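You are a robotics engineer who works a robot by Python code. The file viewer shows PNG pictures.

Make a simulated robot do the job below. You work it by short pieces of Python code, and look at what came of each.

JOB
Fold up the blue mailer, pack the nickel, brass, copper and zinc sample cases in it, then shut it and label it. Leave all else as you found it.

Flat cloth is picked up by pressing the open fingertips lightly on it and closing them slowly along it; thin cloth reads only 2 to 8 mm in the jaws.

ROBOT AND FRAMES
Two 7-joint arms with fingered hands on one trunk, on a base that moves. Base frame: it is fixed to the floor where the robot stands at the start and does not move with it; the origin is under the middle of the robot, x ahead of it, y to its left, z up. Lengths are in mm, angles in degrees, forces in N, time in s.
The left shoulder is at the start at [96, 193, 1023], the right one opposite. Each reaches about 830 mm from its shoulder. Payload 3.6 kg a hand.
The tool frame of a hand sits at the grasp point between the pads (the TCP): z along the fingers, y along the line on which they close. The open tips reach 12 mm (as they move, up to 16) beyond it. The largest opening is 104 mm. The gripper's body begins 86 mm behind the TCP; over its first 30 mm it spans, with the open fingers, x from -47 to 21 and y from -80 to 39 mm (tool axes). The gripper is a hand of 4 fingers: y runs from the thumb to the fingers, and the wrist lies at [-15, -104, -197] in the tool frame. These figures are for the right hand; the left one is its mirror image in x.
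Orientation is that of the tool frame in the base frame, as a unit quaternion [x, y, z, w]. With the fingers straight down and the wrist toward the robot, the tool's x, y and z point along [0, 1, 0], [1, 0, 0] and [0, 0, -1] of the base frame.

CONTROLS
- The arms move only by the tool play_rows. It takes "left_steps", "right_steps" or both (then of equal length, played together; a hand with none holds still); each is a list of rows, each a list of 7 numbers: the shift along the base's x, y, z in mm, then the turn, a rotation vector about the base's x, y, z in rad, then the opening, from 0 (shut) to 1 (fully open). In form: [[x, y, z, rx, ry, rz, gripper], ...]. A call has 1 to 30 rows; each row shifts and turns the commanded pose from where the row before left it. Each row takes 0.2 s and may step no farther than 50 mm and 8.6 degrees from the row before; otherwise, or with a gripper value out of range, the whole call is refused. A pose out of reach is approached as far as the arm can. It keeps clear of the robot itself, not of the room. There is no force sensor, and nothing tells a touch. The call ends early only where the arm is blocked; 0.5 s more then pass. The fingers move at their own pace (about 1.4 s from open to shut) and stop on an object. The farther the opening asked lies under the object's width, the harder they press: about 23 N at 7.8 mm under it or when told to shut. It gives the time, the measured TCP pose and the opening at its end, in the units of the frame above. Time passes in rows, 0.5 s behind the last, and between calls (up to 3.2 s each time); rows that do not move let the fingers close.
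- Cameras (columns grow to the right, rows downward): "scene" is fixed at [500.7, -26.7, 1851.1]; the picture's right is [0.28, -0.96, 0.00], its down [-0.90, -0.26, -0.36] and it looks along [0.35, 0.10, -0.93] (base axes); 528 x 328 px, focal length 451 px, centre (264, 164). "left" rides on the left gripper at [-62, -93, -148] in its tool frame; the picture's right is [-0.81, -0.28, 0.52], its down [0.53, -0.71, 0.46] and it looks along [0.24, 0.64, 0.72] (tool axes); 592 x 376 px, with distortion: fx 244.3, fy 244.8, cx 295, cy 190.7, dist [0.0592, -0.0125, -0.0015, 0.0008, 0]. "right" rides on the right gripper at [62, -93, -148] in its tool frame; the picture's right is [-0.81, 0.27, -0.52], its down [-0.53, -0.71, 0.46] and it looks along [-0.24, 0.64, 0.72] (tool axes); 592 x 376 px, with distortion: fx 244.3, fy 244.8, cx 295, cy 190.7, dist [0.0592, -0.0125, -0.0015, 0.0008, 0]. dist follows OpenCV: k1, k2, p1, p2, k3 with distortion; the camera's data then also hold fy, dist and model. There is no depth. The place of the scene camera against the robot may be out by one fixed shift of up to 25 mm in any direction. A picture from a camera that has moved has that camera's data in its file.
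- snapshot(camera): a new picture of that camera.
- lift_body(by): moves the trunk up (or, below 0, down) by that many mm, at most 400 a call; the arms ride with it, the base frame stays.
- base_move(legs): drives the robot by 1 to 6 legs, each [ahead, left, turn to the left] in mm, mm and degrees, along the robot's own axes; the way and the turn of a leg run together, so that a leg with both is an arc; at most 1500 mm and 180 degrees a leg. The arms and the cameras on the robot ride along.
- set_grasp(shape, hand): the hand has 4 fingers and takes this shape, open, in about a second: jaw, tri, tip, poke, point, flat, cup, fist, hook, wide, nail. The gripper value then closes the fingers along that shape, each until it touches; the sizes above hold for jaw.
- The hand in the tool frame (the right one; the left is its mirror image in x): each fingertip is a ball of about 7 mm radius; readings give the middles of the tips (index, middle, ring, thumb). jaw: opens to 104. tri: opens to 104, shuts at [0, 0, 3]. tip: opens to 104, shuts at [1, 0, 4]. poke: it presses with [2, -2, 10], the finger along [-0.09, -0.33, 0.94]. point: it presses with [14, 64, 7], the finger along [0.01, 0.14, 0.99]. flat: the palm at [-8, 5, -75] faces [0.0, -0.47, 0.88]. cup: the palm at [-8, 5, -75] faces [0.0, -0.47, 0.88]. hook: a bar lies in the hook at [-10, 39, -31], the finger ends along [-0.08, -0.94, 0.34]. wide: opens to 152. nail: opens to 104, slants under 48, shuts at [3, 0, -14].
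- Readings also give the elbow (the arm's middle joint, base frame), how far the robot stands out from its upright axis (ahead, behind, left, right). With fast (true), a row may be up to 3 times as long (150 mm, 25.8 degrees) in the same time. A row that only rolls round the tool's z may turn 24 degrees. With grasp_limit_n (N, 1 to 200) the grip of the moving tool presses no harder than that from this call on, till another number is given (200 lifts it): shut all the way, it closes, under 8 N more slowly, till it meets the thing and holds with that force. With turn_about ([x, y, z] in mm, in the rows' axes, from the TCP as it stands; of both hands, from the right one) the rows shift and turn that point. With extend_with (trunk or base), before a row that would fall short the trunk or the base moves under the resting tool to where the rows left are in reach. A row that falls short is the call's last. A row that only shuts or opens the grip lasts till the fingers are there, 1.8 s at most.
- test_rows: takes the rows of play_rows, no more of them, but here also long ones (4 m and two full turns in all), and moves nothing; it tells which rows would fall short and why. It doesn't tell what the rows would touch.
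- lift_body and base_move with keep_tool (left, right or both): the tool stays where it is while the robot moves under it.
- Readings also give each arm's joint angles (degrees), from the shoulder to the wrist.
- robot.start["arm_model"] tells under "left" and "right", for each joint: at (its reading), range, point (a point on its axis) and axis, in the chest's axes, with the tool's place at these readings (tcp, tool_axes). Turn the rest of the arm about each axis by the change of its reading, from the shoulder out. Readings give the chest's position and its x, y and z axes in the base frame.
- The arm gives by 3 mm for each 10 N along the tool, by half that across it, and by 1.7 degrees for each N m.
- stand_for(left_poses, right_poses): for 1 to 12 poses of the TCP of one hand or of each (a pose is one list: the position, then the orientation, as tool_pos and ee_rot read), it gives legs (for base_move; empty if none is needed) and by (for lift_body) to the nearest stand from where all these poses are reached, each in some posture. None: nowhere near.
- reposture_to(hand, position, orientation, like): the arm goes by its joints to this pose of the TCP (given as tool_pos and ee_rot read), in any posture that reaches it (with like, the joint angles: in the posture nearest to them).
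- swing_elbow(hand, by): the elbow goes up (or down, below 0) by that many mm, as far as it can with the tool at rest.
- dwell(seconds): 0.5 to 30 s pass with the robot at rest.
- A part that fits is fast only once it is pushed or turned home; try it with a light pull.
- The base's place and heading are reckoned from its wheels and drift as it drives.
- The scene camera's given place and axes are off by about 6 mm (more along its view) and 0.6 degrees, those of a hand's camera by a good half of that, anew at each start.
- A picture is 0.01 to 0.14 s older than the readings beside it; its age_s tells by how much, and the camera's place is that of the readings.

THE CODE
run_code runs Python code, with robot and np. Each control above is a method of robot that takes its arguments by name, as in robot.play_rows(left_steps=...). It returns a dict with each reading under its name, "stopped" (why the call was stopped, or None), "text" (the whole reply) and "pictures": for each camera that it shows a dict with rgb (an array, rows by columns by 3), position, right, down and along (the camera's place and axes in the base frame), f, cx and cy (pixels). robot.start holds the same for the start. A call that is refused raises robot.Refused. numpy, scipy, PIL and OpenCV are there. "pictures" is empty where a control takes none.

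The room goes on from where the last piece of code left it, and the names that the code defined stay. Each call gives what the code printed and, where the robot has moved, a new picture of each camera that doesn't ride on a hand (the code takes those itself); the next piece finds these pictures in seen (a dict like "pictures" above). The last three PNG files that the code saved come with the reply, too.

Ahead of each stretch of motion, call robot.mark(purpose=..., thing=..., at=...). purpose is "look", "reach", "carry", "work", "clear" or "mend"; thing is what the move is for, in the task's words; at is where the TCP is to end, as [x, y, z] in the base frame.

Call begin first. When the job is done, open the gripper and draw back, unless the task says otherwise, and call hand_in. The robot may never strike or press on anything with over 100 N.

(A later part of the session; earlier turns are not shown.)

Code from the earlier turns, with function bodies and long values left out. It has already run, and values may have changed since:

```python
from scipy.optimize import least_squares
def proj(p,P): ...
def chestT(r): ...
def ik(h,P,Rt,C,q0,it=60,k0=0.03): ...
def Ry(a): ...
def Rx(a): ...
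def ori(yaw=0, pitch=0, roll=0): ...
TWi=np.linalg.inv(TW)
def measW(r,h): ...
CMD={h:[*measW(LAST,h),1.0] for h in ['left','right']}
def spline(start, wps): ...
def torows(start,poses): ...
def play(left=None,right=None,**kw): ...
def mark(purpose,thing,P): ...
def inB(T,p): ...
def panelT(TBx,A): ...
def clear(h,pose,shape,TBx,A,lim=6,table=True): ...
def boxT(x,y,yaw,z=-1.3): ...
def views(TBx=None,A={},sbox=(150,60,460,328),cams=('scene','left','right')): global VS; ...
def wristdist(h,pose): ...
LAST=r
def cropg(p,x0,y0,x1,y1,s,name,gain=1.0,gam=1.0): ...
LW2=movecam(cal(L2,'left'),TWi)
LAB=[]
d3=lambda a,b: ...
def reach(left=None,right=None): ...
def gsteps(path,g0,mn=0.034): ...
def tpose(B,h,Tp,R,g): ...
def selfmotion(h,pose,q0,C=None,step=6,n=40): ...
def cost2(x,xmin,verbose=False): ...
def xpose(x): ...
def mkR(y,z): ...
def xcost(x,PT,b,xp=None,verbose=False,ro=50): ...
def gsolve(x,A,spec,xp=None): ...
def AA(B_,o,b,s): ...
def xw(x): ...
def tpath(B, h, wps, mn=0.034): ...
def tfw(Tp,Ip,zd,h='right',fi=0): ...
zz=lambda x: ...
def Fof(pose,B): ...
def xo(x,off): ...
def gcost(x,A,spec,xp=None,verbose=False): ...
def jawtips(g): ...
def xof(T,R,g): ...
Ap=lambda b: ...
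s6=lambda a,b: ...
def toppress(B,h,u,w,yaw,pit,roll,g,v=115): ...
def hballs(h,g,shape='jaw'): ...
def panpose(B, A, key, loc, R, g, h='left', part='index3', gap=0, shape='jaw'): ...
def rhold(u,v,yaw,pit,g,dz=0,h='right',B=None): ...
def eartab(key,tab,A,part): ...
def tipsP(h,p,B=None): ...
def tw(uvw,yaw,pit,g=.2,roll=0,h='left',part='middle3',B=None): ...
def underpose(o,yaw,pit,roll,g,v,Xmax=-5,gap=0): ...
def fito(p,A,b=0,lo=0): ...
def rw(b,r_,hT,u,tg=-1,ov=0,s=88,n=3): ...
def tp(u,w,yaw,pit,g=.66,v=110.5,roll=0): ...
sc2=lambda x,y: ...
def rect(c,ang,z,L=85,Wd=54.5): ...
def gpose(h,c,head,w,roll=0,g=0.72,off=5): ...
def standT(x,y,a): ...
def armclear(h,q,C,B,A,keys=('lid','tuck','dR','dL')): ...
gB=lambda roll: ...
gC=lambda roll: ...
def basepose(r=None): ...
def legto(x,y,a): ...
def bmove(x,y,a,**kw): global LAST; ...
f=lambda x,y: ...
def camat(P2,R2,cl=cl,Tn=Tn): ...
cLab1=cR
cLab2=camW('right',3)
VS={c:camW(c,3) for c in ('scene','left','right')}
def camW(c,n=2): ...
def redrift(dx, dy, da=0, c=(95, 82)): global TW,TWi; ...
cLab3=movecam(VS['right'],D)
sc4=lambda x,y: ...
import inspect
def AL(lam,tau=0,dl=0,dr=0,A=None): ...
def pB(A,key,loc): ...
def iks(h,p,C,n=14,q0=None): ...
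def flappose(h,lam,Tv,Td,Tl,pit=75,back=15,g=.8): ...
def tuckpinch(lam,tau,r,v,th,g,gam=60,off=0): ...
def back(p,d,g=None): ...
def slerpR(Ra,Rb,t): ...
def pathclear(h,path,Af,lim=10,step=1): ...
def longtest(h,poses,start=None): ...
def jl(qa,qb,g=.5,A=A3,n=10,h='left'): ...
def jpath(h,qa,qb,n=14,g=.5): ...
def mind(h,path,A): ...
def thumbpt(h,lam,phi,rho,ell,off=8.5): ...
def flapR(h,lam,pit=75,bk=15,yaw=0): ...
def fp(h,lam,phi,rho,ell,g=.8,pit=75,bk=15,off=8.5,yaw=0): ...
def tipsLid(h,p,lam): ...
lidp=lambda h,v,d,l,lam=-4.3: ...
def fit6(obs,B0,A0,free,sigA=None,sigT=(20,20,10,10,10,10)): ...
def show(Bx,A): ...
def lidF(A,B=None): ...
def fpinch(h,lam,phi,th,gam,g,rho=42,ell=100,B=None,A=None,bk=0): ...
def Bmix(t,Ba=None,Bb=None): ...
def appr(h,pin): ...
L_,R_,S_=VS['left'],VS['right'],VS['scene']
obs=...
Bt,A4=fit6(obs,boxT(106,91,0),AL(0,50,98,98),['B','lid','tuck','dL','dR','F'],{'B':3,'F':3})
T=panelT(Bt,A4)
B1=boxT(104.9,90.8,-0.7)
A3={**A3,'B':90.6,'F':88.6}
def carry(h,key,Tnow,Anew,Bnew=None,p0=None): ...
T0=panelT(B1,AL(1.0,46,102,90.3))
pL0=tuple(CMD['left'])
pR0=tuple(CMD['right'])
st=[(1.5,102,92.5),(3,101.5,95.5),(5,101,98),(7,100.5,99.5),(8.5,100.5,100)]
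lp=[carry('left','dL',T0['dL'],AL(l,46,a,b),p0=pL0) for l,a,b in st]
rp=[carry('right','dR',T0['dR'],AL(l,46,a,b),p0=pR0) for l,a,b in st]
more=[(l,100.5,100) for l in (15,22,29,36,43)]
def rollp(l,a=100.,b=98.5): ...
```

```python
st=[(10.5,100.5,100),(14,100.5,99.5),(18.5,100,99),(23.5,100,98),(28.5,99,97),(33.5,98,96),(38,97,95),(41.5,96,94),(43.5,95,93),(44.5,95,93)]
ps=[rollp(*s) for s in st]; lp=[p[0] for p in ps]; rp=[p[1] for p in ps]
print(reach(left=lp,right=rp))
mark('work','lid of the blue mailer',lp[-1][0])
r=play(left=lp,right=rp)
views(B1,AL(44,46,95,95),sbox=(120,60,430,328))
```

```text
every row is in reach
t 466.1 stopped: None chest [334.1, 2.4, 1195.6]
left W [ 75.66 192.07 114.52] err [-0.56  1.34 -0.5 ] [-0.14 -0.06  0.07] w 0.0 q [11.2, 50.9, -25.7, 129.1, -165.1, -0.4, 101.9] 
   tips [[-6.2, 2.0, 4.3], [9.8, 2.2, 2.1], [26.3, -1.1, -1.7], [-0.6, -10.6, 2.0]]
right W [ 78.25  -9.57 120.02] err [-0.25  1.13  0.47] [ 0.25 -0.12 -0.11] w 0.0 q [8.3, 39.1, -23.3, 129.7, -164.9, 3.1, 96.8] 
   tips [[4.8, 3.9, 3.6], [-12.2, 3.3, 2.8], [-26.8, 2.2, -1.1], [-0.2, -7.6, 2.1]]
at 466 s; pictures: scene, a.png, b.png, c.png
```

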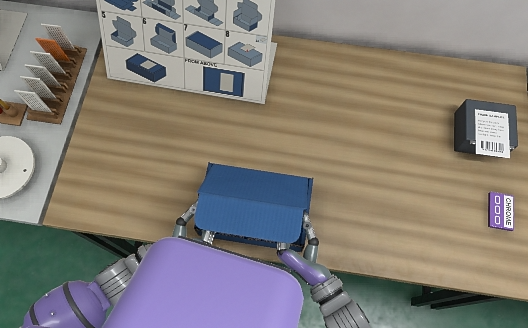

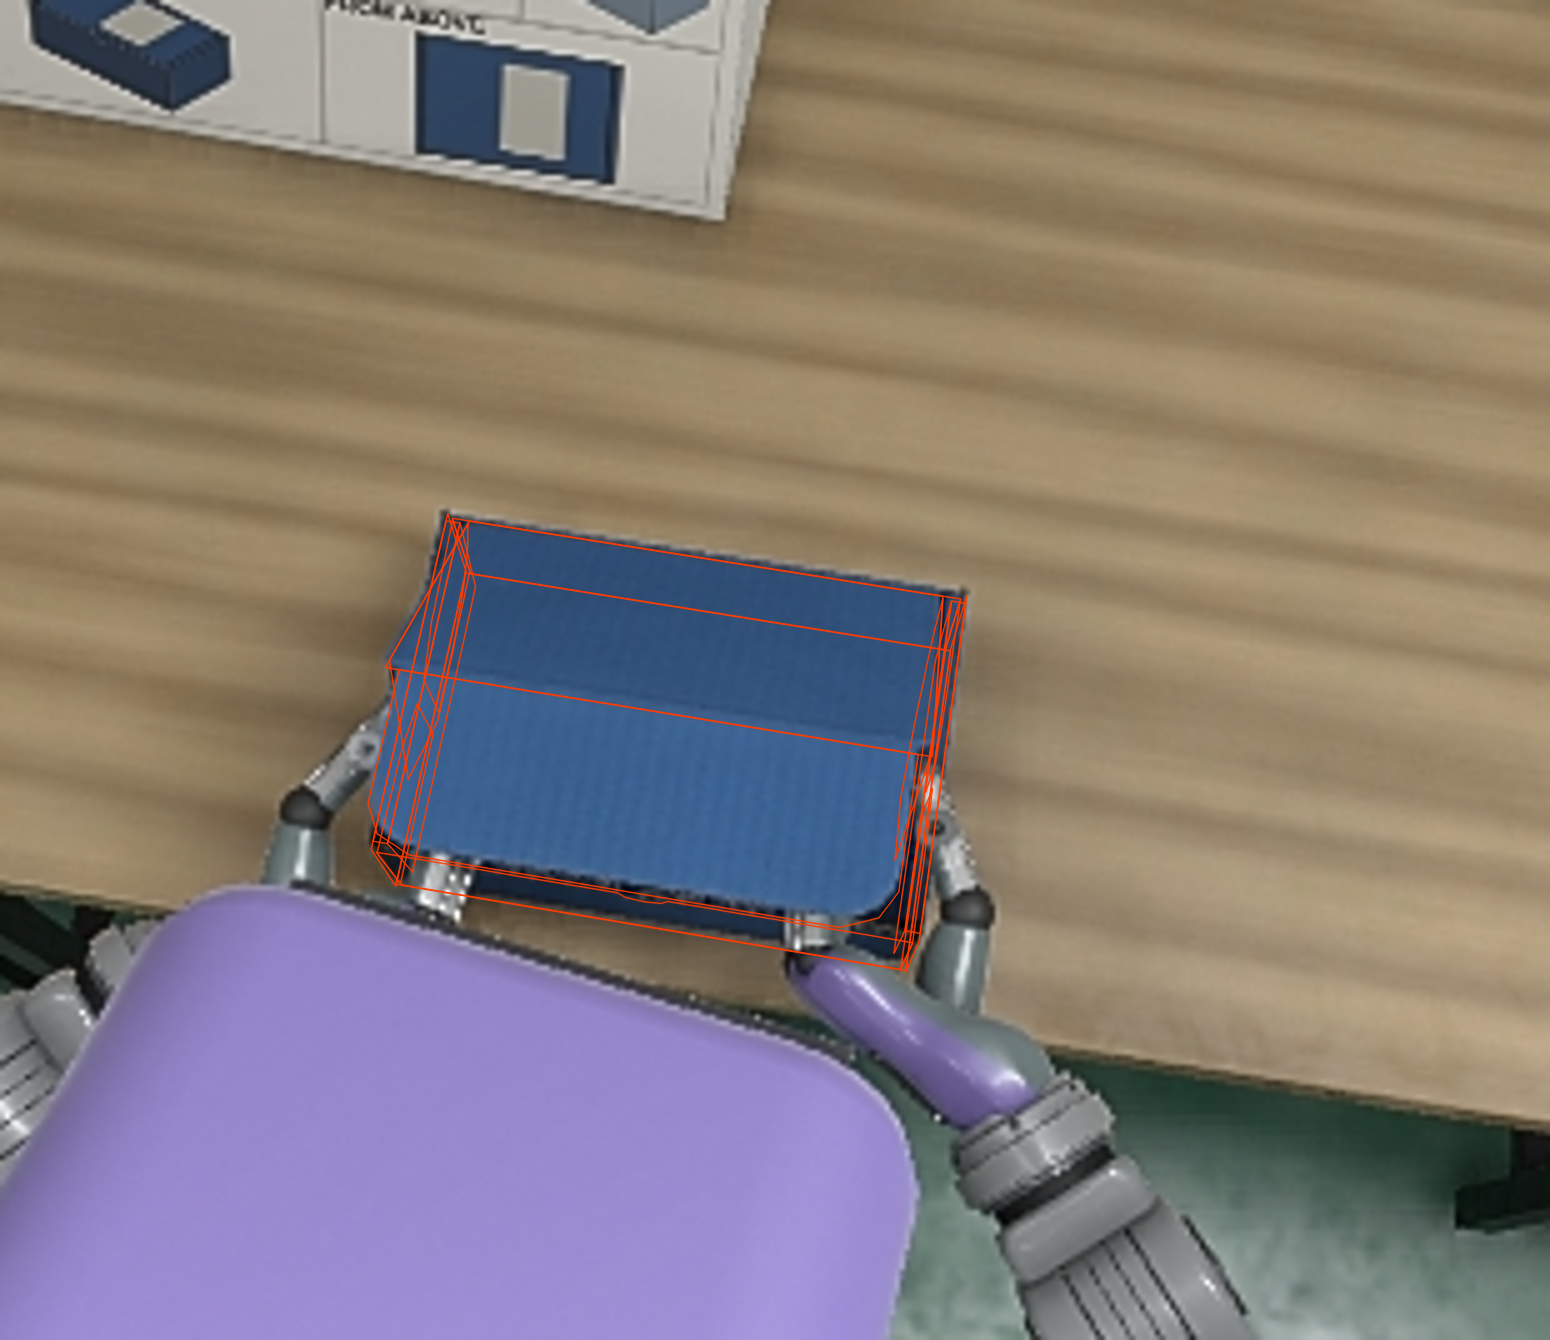

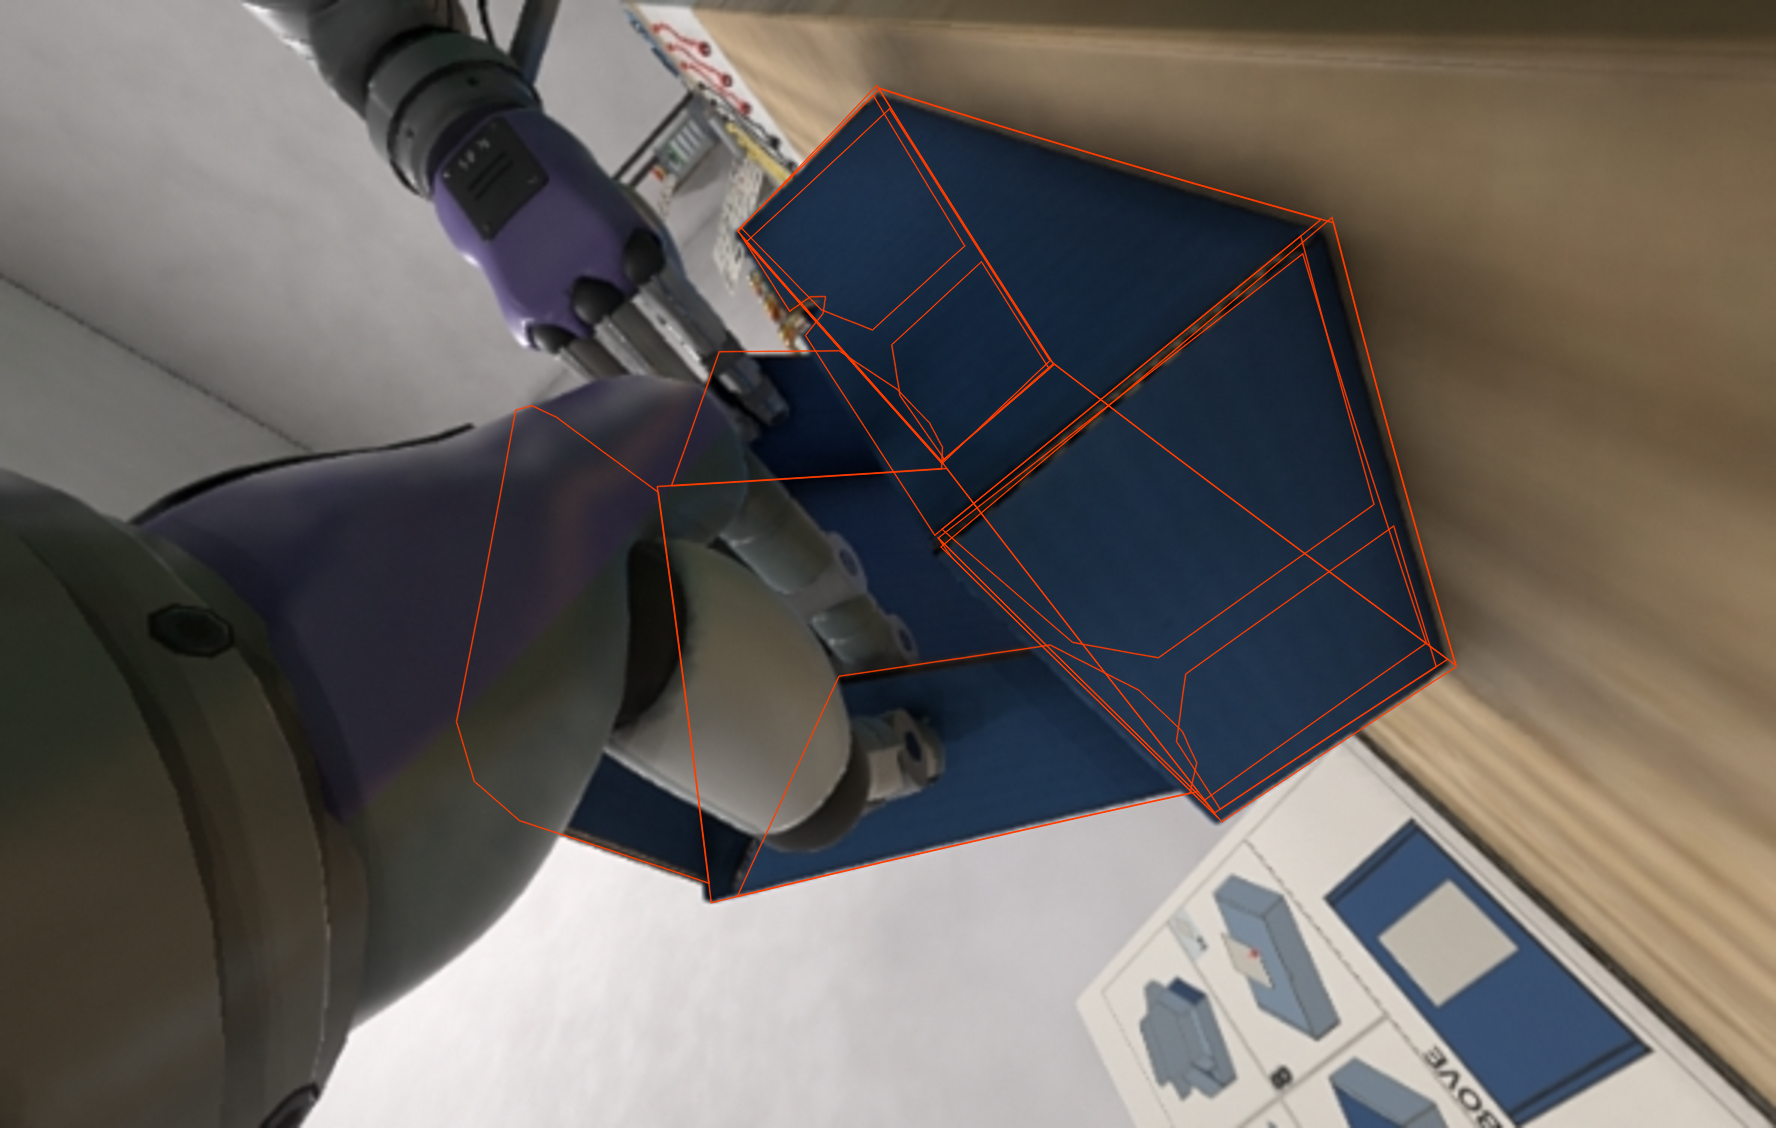

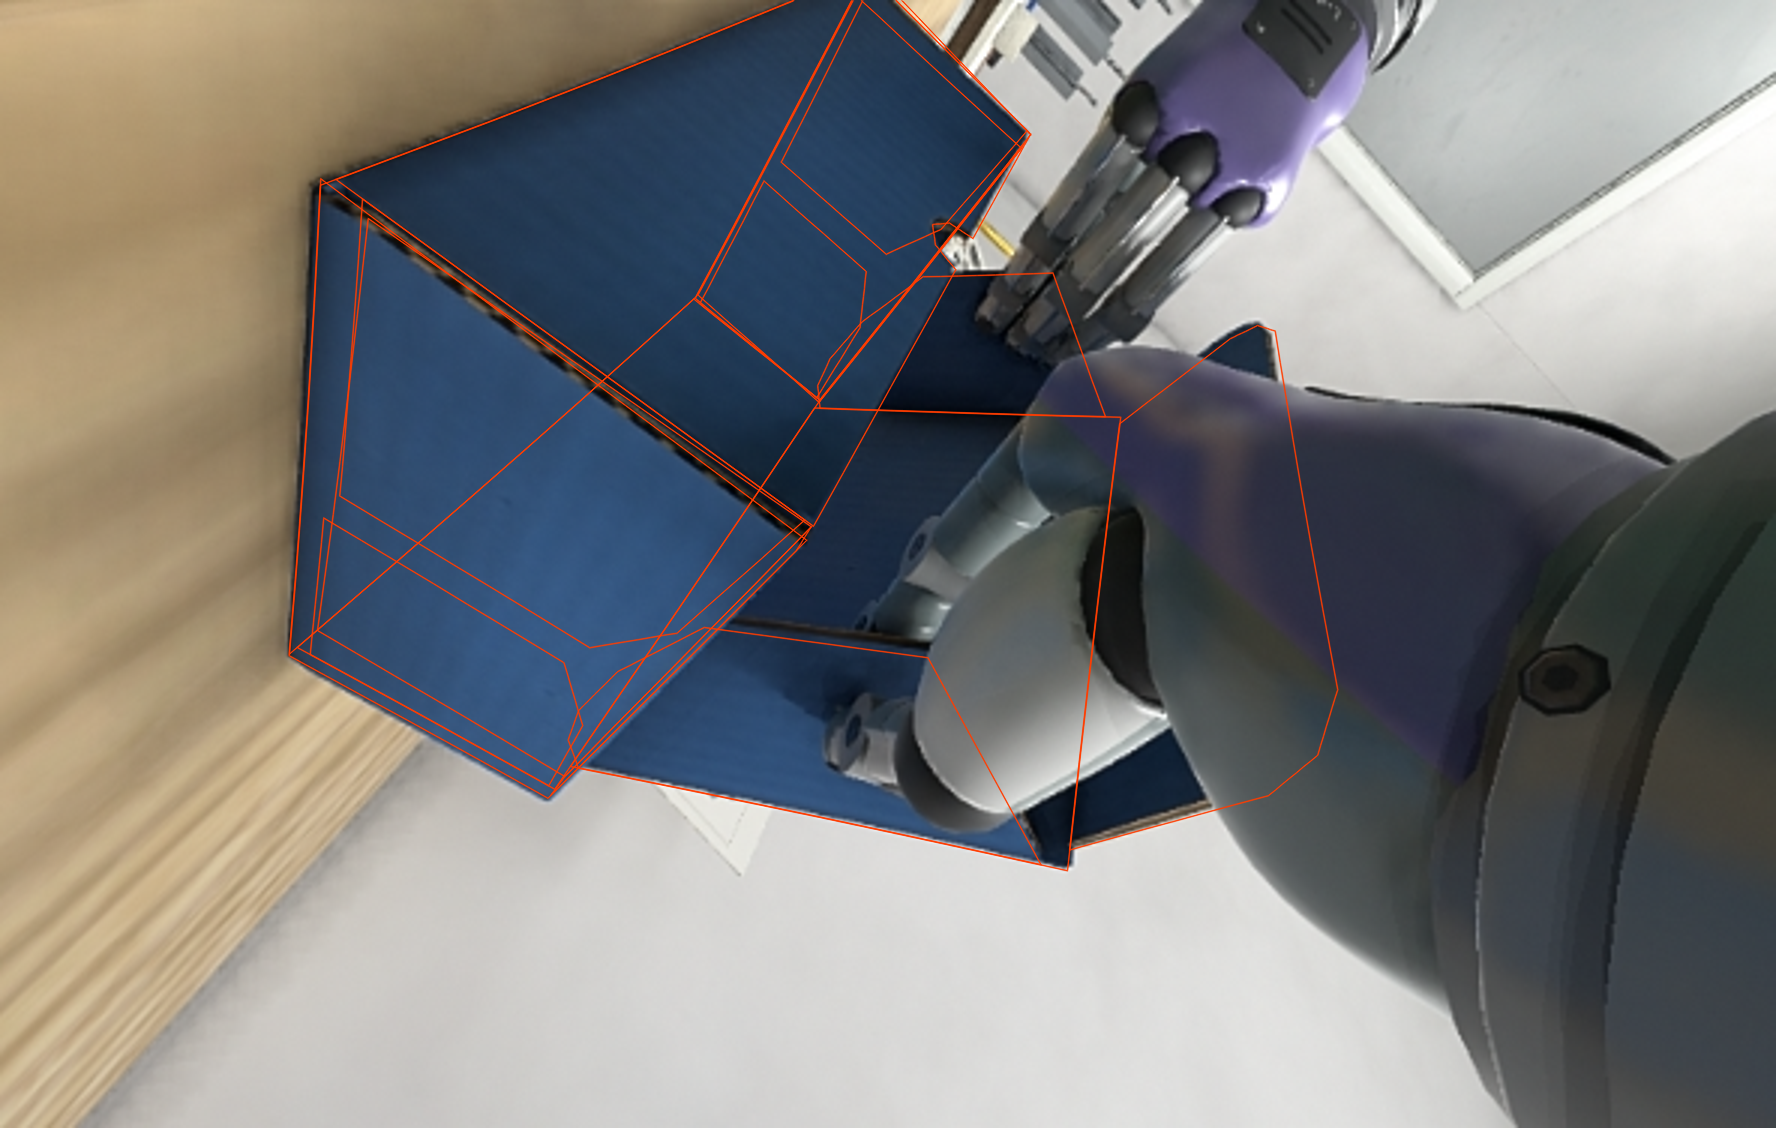

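```python
def closepose(lam,tau,v=10,gam=30,rt=45,lf=112,ot=8.5,of=8.5,g=None,fi=2):
    A=AL(lam,tau); Tp=pB(A,'tuck',[305.5+rt,v,-ot]); Ip=pB(A,'lid',[155+lf,v,-of])
    # hand plane leaned by gam about the line thumb->fingers; the deepest fingertip lies on the lid
    def mk(th,g):
        R=Ry(-th)@ori(0,0,-gam); t=(jawtips(g)*[-1,1,1])@R.T; return R,t-t[3]+Tp
    Tl=panelT(np.eye(4),A)['lid']
    def res(x):
        R,t=mk(x[0],x[1] if g is None else g); q=(t[:3]-Tl[:3,3])@Tl[:3,:3]; j=np.argmax(q[:,2]); return [q[j,2]+of,(q[j,0]-155-lf) if g is None else x[1]-g]
    d=Ip-Tp; x=least_squares(res,[np.degrees(np.arctan2(d[2],d[0])),.6]).x; gg=float(x[1]) if g is None else g
    return tpose(B1,'left',Tp,mk(x[0],gg)[0],gg),x[0]
C=TWi@chestT(LAST)
for gam_,v in ((15,-10),(30,0),(30,-30),(45,0),(45,-30),(60,0),(60,30)):
    print('gam',gam_,'v',v); q=None
    for lam,tau in ((38,46),(46,70),(54,105),(60,112),(67,109)):
        p,th=closepose(lam,tau,v,gam_)
        if q is None:
            s=[x for x in iks('left',p,C,10) if x[0][1]<90]
            if not s: print('   none'); continue
            q=s[0][0]
        q,e,m=ik('left',p[0],p[1],C,q,it=40)
        print('   ',lam,tau,'th',round(th),'g',round(p[2],2),'wd',wristdist('left',p),q.round(0).astype(int).tolist(),round(m),round(e[0]),clear('left',p,'jaw',B1,AL(lam,tau,90,90),lim=8))
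```

```text
gam 15 v -10
    38 46 th -24 g 0.68 wd 381 [113, 33, -82, 113, 79, -83, 87] 31 0 {'lid': (0.1, 'middle3', 'out'), 'tuck': (-1.0, 'th3', 'out')}
    46 70 th -3 g 0.63 wd 297 [110, 36, -88, 132, 49, -83, 102] 12 0 {'lid': (0.0, 'middle3', 'out'), 'tuck': (-1.0, 'th3', 'out')}
    54 105 th 25 g 0.49 wd 252 [88, 35, -94, 142, -4, -95, 101] 2 0 {'lid': (-0.3, 'middle3', 'out'), 'tuck': (-1.2, 'th3', 'out')}
    60 112 th 35 g 0.46 wd 262 [68, 36, -87, 140, -29, -89, 90] 4 0 {'lid': (-0.1, 'middle3', 'out'), 'tuck': (-1.1, 'th3', 'out')}
    67 109 th 40 g 0.48 wd 275 [53, 35, -80, 137, -42, -80, 85] 7 0 {'F': (7.1, 'th3', 'in'), 'lid': (0.4, 'middle3', 'out'), 'tuck': (-0.6, 'th3', 'out')}
gam 30 v 0
    38 46 th -20 g 0.66 wd 341 [103, 44, -74, 122, -109, 73, -88] 22 0 {'lid': (-0.1, 'ring3', 'out'), 'tuck': (-1.0, 'th3', 'out')}
    46 70 th 2 g 0.61 wd 265 [95, 48, -79, 139, -144, 71, -77] 5 0 {'lid': (0.0, 'ring3', 'out'), 'tuck': (-1.0, 'th3', 'out')}
    54 105 th 31 g 0.48 wd 248 [73, 50, -85, 144, -164, 76, -76] 0 124 {'lid': (0.3, 'ring3', 'out'), 'tuck': (-0.8, 'th3', 'out')}
    60 112 th 41 g 0.44 wd 269 [103, 41, -130, 144, -164, 100, -51] 0 213 {'lid': (-0.3, 'ring3', 'out'), 'tuck': (-1.2, 'th3', 'out')}
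    67 109 th 47 g 0.46 wd 288 [133, -23, -147, 140, -164, 115, 26] 0 105 {'lid': (-0.0, 'ring3', 'out'), 'tuck': (-1.0, 'th3', 'out')}
gam 30 v -30
    38 46 th -20 g 0.66 wd 348 [104, 39, -75, 121, -111, 74, -85] 23 0 {'lid': (-0.1, 'ring3', 'out'), 'tuck': (-1.0, 'th3', 'out')}
    46 70 th 2 g 0.61 wd 275 [99, 42, -83, 137, -146, 73, -72] 7 0 {'lid': (0.0, 'ring3', 'out'), 'tuck': (-1.0, 'th3', 'out')}
    54 105 th 31 g 0.48 wd 258 [114, 32, -127, 144, -164, 91, -43] 0 122 {'lid': (0.3, 'ring3', 'out'), 'tuck': (-0.8, 'th3', 'out')}
    60 112 th 41 g 0.44 wd 278 [139, -23, -147, 139, -164, 111, 22] 0 76 {'lid': (-0.3, 'ring3', 'out'), 'tuck': (-1.2, 'th3', 'out')}
    67 109 th 47 g 0.46 wd 296 [132, -23, -147, 136, -164, 115, 20] 0 78 {'F': (7.5, 'th3', 'in'), 'lid': (-0.0, 'ring3', 'out'), 'tuck': (-1.0, 'th3', 'out')}
gam 45 v 0
    38 46 th -15 g 0.65 wd 314 [77, 46, -50, 129, -119, 69, -90] 15 0 {'lid': (-0.3, 'ring3', 'out'), 'tuck': (-1.1, 'th3', 'out')}
    46 70 th 6 g 0.6 wd 260 [57, 48, -47, 140, -151, 59, -92] 4 0 {'lid': (-0.1, 'ring3', 'out'), 'tuck': (-1.0, 'th3', 'out')}
    54 105 th 36 g 0.46 wd 277 [12, 22, -20, 137, -158, 30, -151] 6 0 {'lid': (-0.3, 'ring3', 'out'), 'tuck': (-1.2, 'th3', 'out')}
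    60 112 th 47 g 0.43 wd 305 [9, 24, -22, 130, -156, 10, -160] 8 0 {'lid': (-0.0, 'ring3', 'out'), 'tuck': (-1.0, 'th3', 'out')}
    67 109 th 52 g 0.44 wd 325 [8, 27, -25, 126, -156, -1, -164] 8 0 {'F': (7.1, 'th3', 'out'), 'lid': (-0.4, 'ring3', 'out'), 'tuck': (-1.2, 'th3', 'out')}
gam 45 v -30
    38 46 th -15 g 0.65 wd 319 [86, 44, -62, 128, -122, 65, -82] 16 0 {'lid': (-0.3, 'ring3', 'out'), 'tuck': (-1.1, 'th3', 'out')}
    46 70 th 6 g 0.6 wd 266 [66, 45, -58, 139, -157, 61, -84] 5 0 {'lid': (-0.1, 'ring3', 'out'), 'tuck': (-1.0, 'th3', 'out')}
    54 105 th 36 g 0.46 wd 281 [13, 15, -23, 136, -162, 33, -153] 2 0 {'lid': (-0.3, 'ring3', 'out'), 'tuck': (-1.2, 'th3', 'out')}
    60 112 th 47 g 0.43 wd 310 [10, 18, -25, 129, -159, 13, -163] 5 0 {'lid': (-0.0, 'ring3', 'out'), 'tuck': (-1.0, 'th3', 'out')}
    67 109 th 52 g 0.44 wd 329 [9, 21, -28, 125, -159, 2, -166] 5 0 {'F': (6.4, 'th3', 'out'), 'lid': (-0.4, 'ring3', 'out'), 'tuck': (-1.2, 'th3', 'out')}
gam 60 v 0
    38 46 th -12 g 0.64 wd 303 [62, 50, -43, 131, -124, 51, -89] 13 0 {'lid': (-0.1, 'ring3', 'out'), 'tuck': (-1.0, 'th3', 'out')}
    46 70 th 10 g 0.59 wd 279 [34, 43, -29, 136, -144, 40, -108] 8 0 {'lid': (-0.4, 'palm', 'out'), 'tuck': (-1.0, 'th3', 'out')}
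    54 105 th 41 g 0.45 wd 324 [20, 40, -30, 126, -143, 1, -146] 18 0 {'lid': (-8.8, 'palm', 'in'), 'tuck': (-10.2, 'palm', 'out'), 'dL': (2.8, 'palm', 'in')}
    60 112 th 52 g 0.41 wd 355 [24, 43, -39, 119, -144, -17, -154] 18 0 {'lid': (-10.1, 'ring1', 'out'), 'tuck': (-10.8, 'palm', 'out'), 'dL': (2.1, 'palm', 'in')}
    67 109 th 57 g 0.43 wd 374 [26, 44, -45, 115, -145, -26, -157] 15 0 {'F': (3.6, 'th3', 'out'), 'lid': (-9.5, 'palm', 'in'), 'tuck': (-10.6, 'palm', 'out'), 'dL': (2.4, 'palm', 'in')}
gam 60 v 30
    38 46 th -12 g 0.64 wd 304 [49, 46, -26, 131, -118, 59, -101] 13 0 {'lid': (-0.1, 'ring3', 'out'), 'tuck': (-1.0, 'th3', 'out')}
    46 70 th 10 g 0.59 wd 280 [29, 45, -21, 136, -134, 38, -116] 8 0 {'lid': (0.0, 'ring3', 'out'), 'tuck': (-1.0, 'th3', 'out'), 'dL': (7.9, 'ring1', 'out')}
    54 105 th 41 g 0.45 wd 325 [20, 47, -30, 126, -139, -4, -145] 18 0 {'lid': (-0.5, 'ring1', 'out'), 'tuck': (-1.0, 'th3', 'out'), 'dL': (0.2, 'ring1', 'out')}
    60 112 th 52 g 0.41 wd 356 [24, 49, -40, 119, -141, -21, -152] 20 0 {'lid': (-1.5, 'ring1', 'out'), 'tuck': (-1.0, 'th3', 'out'), 'dL': (-1.1, 'ring1', 'out')}
    67 109 th 57 g 0.43 wd 375 [26, 49, -45, 114, -143, -30, -155] 17 0 {'F': (3.6, 'th3', 'out'), 'lid': (-1.1, 'ring1', 'out'), 'tuck': (-1.0, 'th3', 'out'), 'dL': (-0.6, 'ring1', 'out')}
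at 466 s; pictures: none, as the robot has not moved
```

```python
def closepose(lam,tau,v=10,gam=30,yaw=0,rev=False,rt=45,lf=112,ot=8.5,of=8.5,h='left',x0=None):
    A=AL(lam,tau); PT=panelT(np.eye(4),A); m=np.array([1 if h=='right' else -1,1,1]); sg=1 if h=='left' else -1
    kT,kF=('lid','tuck') if rev else ('tuck','lid'); a0={'lid':155+lf,'tuck':305.5+rt}; off={'lid':of,'tuck':ot}
    Tp=inB(PT[kT],[a0[kT],v,-off[kT]]); Ip=inB(PT[kF],[a0[kF],v,-off[kF]]); Tl=PT[kF]
    Rb=Rx(-gam*sg)@ori((180+yaw if rev else -yaw)*sg)
    def mk(th,g):
        R=Ry(-th)@Rb; t=(jawtips(g)*m)@R.T; return R,t-t[3]+Tp
    def res(x):
        R,t=mk(*x); q=(t[:3]-Tl[:3,3])@Tl[:3,:3]; j=np.argmax(q[:,2]); return [q[j,2]+off[kF],q[j,0]-a0[kF]]
    d=(Tp-Ip) if rev else (Ip-Tp); x=least_squares(res,[np.degrees(np.arctan2(d[2],d[0])),.6]).x
    return tpose(B1,h,Tp,mk(*x)[0],float(x[1])),x[0]
seq3=((38,46),(46,70),(54,105),(60,112),(67,109)); out=[]
for rev in (True,False):
  for gam_ in (20,35,50):
    for yaw in (0,20,35):
      for v in ((70,) if not rev else (30,75)):
        ps=[closepose(l,t,v,gam_,yaw,rev)[0] for l,t in seq3]
        if max(p[2] for p in ps)>1: continue
        cl=min(min([x[0] for x in clear('left',p,'jaw',B1,AL(l,t,90,90),lim=8).values()]) for p,(l,t) in zip(ps,seq3))
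        best=None
        for q,m,el in [x for x in iks('left',ps[0],C,6) if x[0][1]<90][:2]:
            ms=[];qs=[]
            for p in ps:
                q,e,m=ik('left',p[0],p[1],C,q,it=30); ms.append(m-e[0]); qs.append(q.round(0).astype(int).tolist())
            if best is None or min(ms)>best[0]: best=(round(min(ms)),qs[0],qs[2],qs[-1])
        print(rev,gam_,yaw,v,'cl',cl,'g',round(ps[0][2],2),'wd',[wristdist('left',p) for p in ps[::2]],best)
```

```text
True 20 0 30 cl -1.1 g 0.68 wd [575, 410, 348] None
True 20 0 75 cl -1.1 g 0.68 wd [569, 402, 338] None
True 20 20 30 cl -1.6 g 0.71 wd [550, 385, 324] (10, [112, 20, -94, 59, -29, 105, 64], [114, 41, -93, 112, -70, 65, 71], [104, 46, -91, 126, -99, 60, 82])
True 20 20 75 cl -1.6 g 0.71 wd [546, 378, 316] (8, [113, 25, -96, 61, -28, 107, 61], [113, 49, -92, 113, -69, 68, 65], [103, 54, -89, 128, -96, 60, 74])
True 20 35 30 cl -1.3 g 0.8 wd [522, 339, 294] (11, [103, 26, -76, 71, -42, 95, 84], [101, 47, -83, 123, -90, 57, 88], [89, 50, -82, 133, -119, 54, 95])
True 20 35 75 cl -1.3 g 0.8 wd [518, 334, 288] (10, [111, 32, -92, 72, -31, 94, 75], [107, 55, -90, 124, -82, 53, 79], [93, 59, -86, 134, -113, 48, 87])
True 35 0 30 cl -1.3 g 0.68 wd [564, 413, 356] None
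True 35 0 75 cl -1.3 g 0.68 wd [562, 410, 352] None
True 35 20 30 cl -1.2 g 0.7 wd [530, 382, 333] None
True 35 20 75 cl -1.2 g 0.7 wd [529, 382, 332] (15, [109, 34, -92, 68, -25, 100, 52], [105, 55, -87, 113, -62, 64, 44], [96, 61, -84, 124, -82, 53, 47])
True 35 35 30 cl -1.1 g 0.77 wd [496, 357, 317] (16, [85, 28, -50, 80, 126, -96, -99], [72, 45, -50, 119, 96, -69, -116], [65, 51, -55, 128, 80, -56, -121])
True 35 35 75 cl -1.1 g 0.77 wd [496, 357, 318] (16, [100, 40, -77, 80, -35, 89, 67], [92, 60, -76, 118, -68, 55, 51], [83, 64, -76, 128, -86, 42, 50])
True 50 0 30 cl -1.2 g 0.68 wd [553, 427, 378] (7, [104, 27, -91, 58, -18, 108, 34], [105, 46, -88, 101, -51, 72, 20], [98, 52, -85, 114, -69, 61, 21])
True 50 0 75 cl -1.2 g 0.68 wd [554, 428, 379] (3, [104, 31, -91, 58, -19, 112, 32], [104, 52, -88, 101, -50, 76, 15], [97, 59, -84, 113, -66, 64, 14])
True 50 20 30 cl -1.2 g 0.7 wd [518, 399, 358] (23, [100, 35, -82, 72, -24, 92, 46], [95, 52, -80, 108, -56, 62, 28], [88, 56, -79, 118, -72, 51, 25])
True 50 20 75 cl -1.2 g 0.7 wd [521, 402, 362] (17, [97, 39, -77, 72, -26, 98, 46], [92, 57, -76, 108, -54, 67, 23], [85, 63, -75, 117, -67, 54, 17])
True 50 35 30 cl -6.1 g 0.73 wd [487, 379, 349] (24, [94, 40, -74, 83, -30, 81, 53], [85, 55, -73, 113, -59, 54, 30], [78, 58, -73, 120, -73, 42, 23])
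True 50 35 75 cl -1.1 g 0.73 wd [491, 384, 354] (25, [103, 46, -89, 82, -20, 83, 44], [93, 62, -82, 112, -49, 54, 19], [82, 66, -78, 119, -61, 43, 11])
False 20 0 70 cl -1.3 g 0.67 wd [352, 225, 254] (-30, [102, 49, -69, 120, 78, -83, 78], [72, 60, -79, 144, -9, -71, 97], [49, 58, -75, 142, -45, -63, 101])
False 20 20 70 cl -1.0 g 0.69 wd [382, 252, 252] (1, [92, 46, -58, 113, 86, -80, 54], [68, 61, -63, 142, 22, -55, 68], [48, 60, -61, 142, -15, -47, 74])
False 20 35 70 cl -2.9 g 0.77 wd [410, 282, 267] (5, [99, 48, -69, 106, 101, -70, 36], [80, 62, -71, 136, 41, -43, 50], [60, 63, -66, 139, 6, -37, 58])
False 35 0 70 cl -1.2 g 0.66 wd [326, 249, 293] (1, [84, 56, -53, 126, 73, -72, 79], [37, 63, -49, 143, -23, -40, 102], [9, 47, -30, 133, -66, -21, 115])
False 35 20 70 cl -1.1 g 0.63 wd [361, 271, 286] (6, [83, 55, -52, 118, -92, 66, -123], [39, 61, -37, 138, -154, 32, -123], [13, 46, -20, 135, -154, 18, -154])
False 35 35 70 cl -3.4 g 0.65 wd [392, 305, 303] (13, [84, 53, -55, 110, 102, -63, 39], [61, 65, -55, 130, 59, -26, 35], [44, 64, -48, 131, 33, -16, 39])
False 50 0 70 cl -1.1 g 0.65 wd [312, 294, 344] (5, [90, 68, -69, 129, 74, -43, 84], [17, 57, -28, 133, -45, -11, 123], [2, 23, -5, 122, -52, 24, 101])
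False 50 20 70 cl -1.7 g 0.63 wd [349, 307, 333] (13, [59, 52, -30, 121, 85, -62, 57], [26, 59, -28, 130, 60, -10, 26], [28, 62, -41, 124, 54, 11, 16])
False 50 35 70 cl -1.0 g 0.64 wd [379, 334, 344] (20, [90, 63, -72, 113, 116, -40, 35], [53, 67, -52, 124, 110, -11, -13], [20, 48, -19, 122, 110, -24, -43])
at 466 s; pictures: none, as the robot has not moved
```

```python
def cp(lam,tau,rt=48,lf=110,ot=8.5,of=8.5): return closepose(lam,tau,72,50,32,True,rt,lf,ot,of)[0]
def tipsPan(h,p,A,key):
    T=panelT(np.eye(4),A)[key]; t=(tipsP(h,p)-T[:3,3])@T[:3,:3]; t[:,0]-={'lid':155,'tuck':305.5}[key]; return t.round(0).astype(int).tolist()
for l,t in seq3:
    p=cp(l,t); print(l,t,round(p[2],2),tipsPan('left',p,AL(l,t),'tuck')[:3],tipsPan('left',p,AL(l,t),'lid')[3],clear('left',p,'jaw',B1,AL(l,t,90,90),lim=14))
ub=B1[:3,0]; vb=B1[:3,1]; up=np.array([0,0,1.])
preL=back(cp(38,46),70); preL=(preL[0],preL[1],.74)
P0,R0,_=CMD['left']
lp=[(P0,R0,.14),(P0,R0,.26)]+spline([P0,R0,.26],[(P0-ub*38+vb*6+up*12,slerpR(R0,preL[1],.04),.26,3),(P0-ub*52+vb*70+up*36,slerpR(R0,preL[1],.3),.26,4),(P0-ub*25+vb*88+up*105,slerpR(R0,preL[1],.68),.55,5),(*preL,5)])
lp=gsteps(lp,0); lp[-1]=preL
hovR=tp(-42,97,80,38,.34,v=-119)
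P0r,R0r,_=CMD['right']
rp=[(P0r,R0r,.14),(P0r,R0r,.26)]+spline([P0r,R0r,.26],[(P0r-ub*40-vb*6+up*10,slerpR(R0r,hovR[1],.04),.26,3),(P0r-ub*54-vb*52+up*6,slerpR(R0r,hovR[1],.35),.26,5),(hovR[0]-ub*10-vb*14+up*10,slerpR(R0r,hovR[1],.82),.34,5),(*hovR,4)])
rp=gsteps(rp,0); rp[-1]=hovR
for lamx in (44,25):
    print('L',lamx); pathclear('left',lp,AL(lamx,46,90,90),9); print('R'); pathclear('right',rp,AL(lamx,46,90,90),9)
t=robot.test_rows(left_steps=torows(CMD['left'],lp+[cp(l,t) for l,t in seq3]),right_steps=torows(CMD['right'],rp+[hovR]*5)); print(t['text'][:500])
```

```text
38 46 0.77 [[48, 43, -8], [40, 33, -19], [32, 27, -34]] [110, 72, -8] {'lid': (-0.9, 'th3', 'out'), 'tuck': (0.1, 'index3', 'out'), 'dL': (11.8, 'th2', 'in')}
46 70 0.71 [[48, 45, -8], [38, 35, -18], [27, 29, -30]] [110, 72, -9] {'lid': (-1.2, 'th3', 'out'), 'tuck': (-0.1, 'index3', 'out'), 'dL': (10.0, 'th2', 'in')}
54 105 0.56 [[48, 50, -8], [36, 41, -14], [22, 35, -23]] [110, 72, -8] {'lid': (-0.9, 'th3', 'out'), 'tuck': (0.1, 'index3', 'out'), 'dL': (5.3, 'thball', 'out')}
60 112 0.52 [[48, 52, -9], [35, 42, -14], [21, 36, -22]] [110, 72, -9] {'lid': (-1.1, 'th3', 'out'), 'tuck': (-0.1, 'index3', 'out'), 'dL': (4.2, 'thball', 'out')}
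67 109 0.54 [[48, 51, -8], [35, 42, -14], [22, 36, -22]] [110, 72, -8] {'F': (4.7, 'index3', 'in'), 'lid': (-1.0, 'th3', 'out'), 'tuck': (0.0, 'index3', 'out'), 'dL': (4.7, 'thball', 'out')}
L 44
   0 [ 76. 191. 115.] {'dL': (-4.6, 'th3', 'out')} {}
   1 [ 76. 191. 115.] {'dL': (1.0, 'th3', 'out')} {}
   2 [ 65. 192. 118.] {'dL': (1.7, 'th3', 'out')} {}
   3 [ 49. 194. 122.] {'dL': (3.7, 'th3', 'out')} {}
R
   0 [ 78. -11. 120.] {'dR': (-1.9, 'th3', 'out')} {}
   1 [ 78. -11. 120.] {'dR': (3.8, 'th3', 'out')} {}
   2 [ 67. -11. 123.] {'dR': (4.7, 'th3', 'out')} {}
   3 [ 50. -13. 127.] {'dR': (7.0, 'th3', 'out')} {}
   15 [ 39. -59.  90.] {'dR': (8.0, 'middle2', 'out')} {}
   16 [ 42. -55.  87.] {'dR': (4.6, 'middle2', 'out')} {}
   17 [ 45. -50.  85.] {'dR': (0.6, 'middle2', 'out')} {}
   18 [ 47. -47.  84.] {'dR': (-3.3, 'middle2', 'out')} {}
L 25
   0 [ 76. 191. 115.] {'dL': (0.2, 'th3', 'out')} {}
   1 [ 76. 191. 115.] {'dL': (3.1, 'th3', 'out')} {}
   18 [ 89. 203. 237.] {'dL': (8.8, 'th3', 'out')} {}
R
   0 [ 78. -11. 120.] {'dR': (-1.2, 'th3', 'out')} {}
   1 [ 78. -11. 120.] {'dR': (4.1, 'th3', 'out')} {}
   18 [ 47. -47.  84.] {'dR': (5.1, 'ring2', 'out')} {}
left hand would fall short: row 17, 18, 19, 20, 21 (row 17: joint 2, 7 at its end (1 is at the shoulder); short by 15.0 mm and 4.0 degrees; another posture of the arm reaches the last pose; with extend_with the robot looks for a place from which the rows are in reach)
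right hand would fall short: row 14, 15, 16, 17, 18, 19, 20, 21, 22, 23, 24 (row 14: joint 3, 7 at its end (1 is at the shoulder); short by 4.0 mm and 6.0 degrees; another posture of the arm reaches the last pose; with extend_with
at 466 s; pictures: scene
```

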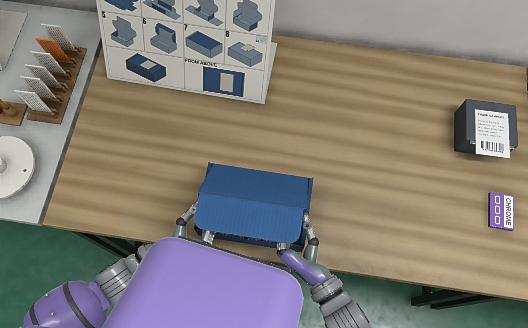

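```python
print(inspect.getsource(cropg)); print(LAB)
for nm,c in (('cLab1',cLab1),('cLab2',cLab2),('cLab3',cLab3),('LW2',LW2)):
    p=proj(c,np.array([[*x[:2],73.] for x in LAB])); print(nm,c['position'].round(0),p.round(0).tolist())
def cropat(c,name,s=10,m=35):
    p=proj(c,np.array([[*x[:2],z] for x in LAB for z in (73.,0.)])); lo=np.maximum(p.min(0)-m,0).astype(int); hi=np.minimum(p.max(0)+m,[c['rgb'].shape[1],c['rgb'].shape[0]]).astype(int)
    s=int(min(s,1500/(hi[0]-lo[0]),1200/(hi[1]-lo[1]))); from PIL import Image
    Image.fromarray(c['rgb'][lo[1]:hi[1],lo[0]:hi[0]].astype(np.uint8)).resize(((hi[0]-lo[0])*s,(hi[1]-lo[1])*s),Image.BICUBIC).save(name); print(name,lo,hi,s)
cropat(cLab1,'a.png');cropat(cLab2,'b.png');cropat(cLab3,'c.png')
```

```text
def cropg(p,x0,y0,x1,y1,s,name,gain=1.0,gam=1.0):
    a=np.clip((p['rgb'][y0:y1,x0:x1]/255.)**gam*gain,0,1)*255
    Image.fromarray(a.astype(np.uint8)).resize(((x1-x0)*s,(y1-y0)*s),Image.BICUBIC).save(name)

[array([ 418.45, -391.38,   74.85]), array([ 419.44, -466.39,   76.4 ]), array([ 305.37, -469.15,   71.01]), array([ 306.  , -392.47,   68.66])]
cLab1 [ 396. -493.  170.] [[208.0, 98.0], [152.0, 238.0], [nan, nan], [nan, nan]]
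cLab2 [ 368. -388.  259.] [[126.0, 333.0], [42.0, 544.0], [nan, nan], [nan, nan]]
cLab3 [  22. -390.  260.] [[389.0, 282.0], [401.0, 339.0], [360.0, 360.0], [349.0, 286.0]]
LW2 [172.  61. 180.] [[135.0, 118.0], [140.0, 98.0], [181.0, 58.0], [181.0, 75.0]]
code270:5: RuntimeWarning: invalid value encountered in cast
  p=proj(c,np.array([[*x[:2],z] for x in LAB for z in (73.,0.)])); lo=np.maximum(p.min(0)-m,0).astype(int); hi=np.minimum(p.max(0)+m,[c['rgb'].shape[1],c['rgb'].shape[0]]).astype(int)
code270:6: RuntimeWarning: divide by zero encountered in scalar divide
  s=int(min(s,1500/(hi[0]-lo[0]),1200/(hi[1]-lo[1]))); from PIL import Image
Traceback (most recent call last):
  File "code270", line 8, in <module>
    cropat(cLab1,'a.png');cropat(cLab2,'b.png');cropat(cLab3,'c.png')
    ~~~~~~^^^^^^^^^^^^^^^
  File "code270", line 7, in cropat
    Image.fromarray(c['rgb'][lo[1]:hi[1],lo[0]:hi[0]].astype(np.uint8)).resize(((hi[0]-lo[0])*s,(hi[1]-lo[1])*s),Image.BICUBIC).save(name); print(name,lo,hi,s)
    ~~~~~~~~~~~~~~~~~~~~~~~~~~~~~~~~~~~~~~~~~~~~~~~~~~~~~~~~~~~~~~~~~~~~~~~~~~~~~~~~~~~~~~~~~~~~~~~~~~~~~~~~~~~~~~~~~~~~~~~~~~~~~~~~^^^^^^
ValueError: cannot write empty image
at 466 s; pictures: none, as the robot has not moved
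```

```python
cropg(cLab1,0,0,592,376,3,'a.png'); cropg(cLab3,300,230,480,376,8,'b.png'); cropg(camW('scene',6),430,80,528,175,12,'c.png')
```

```text
at 466 s; pictures: a.png, b.png, c.png
```

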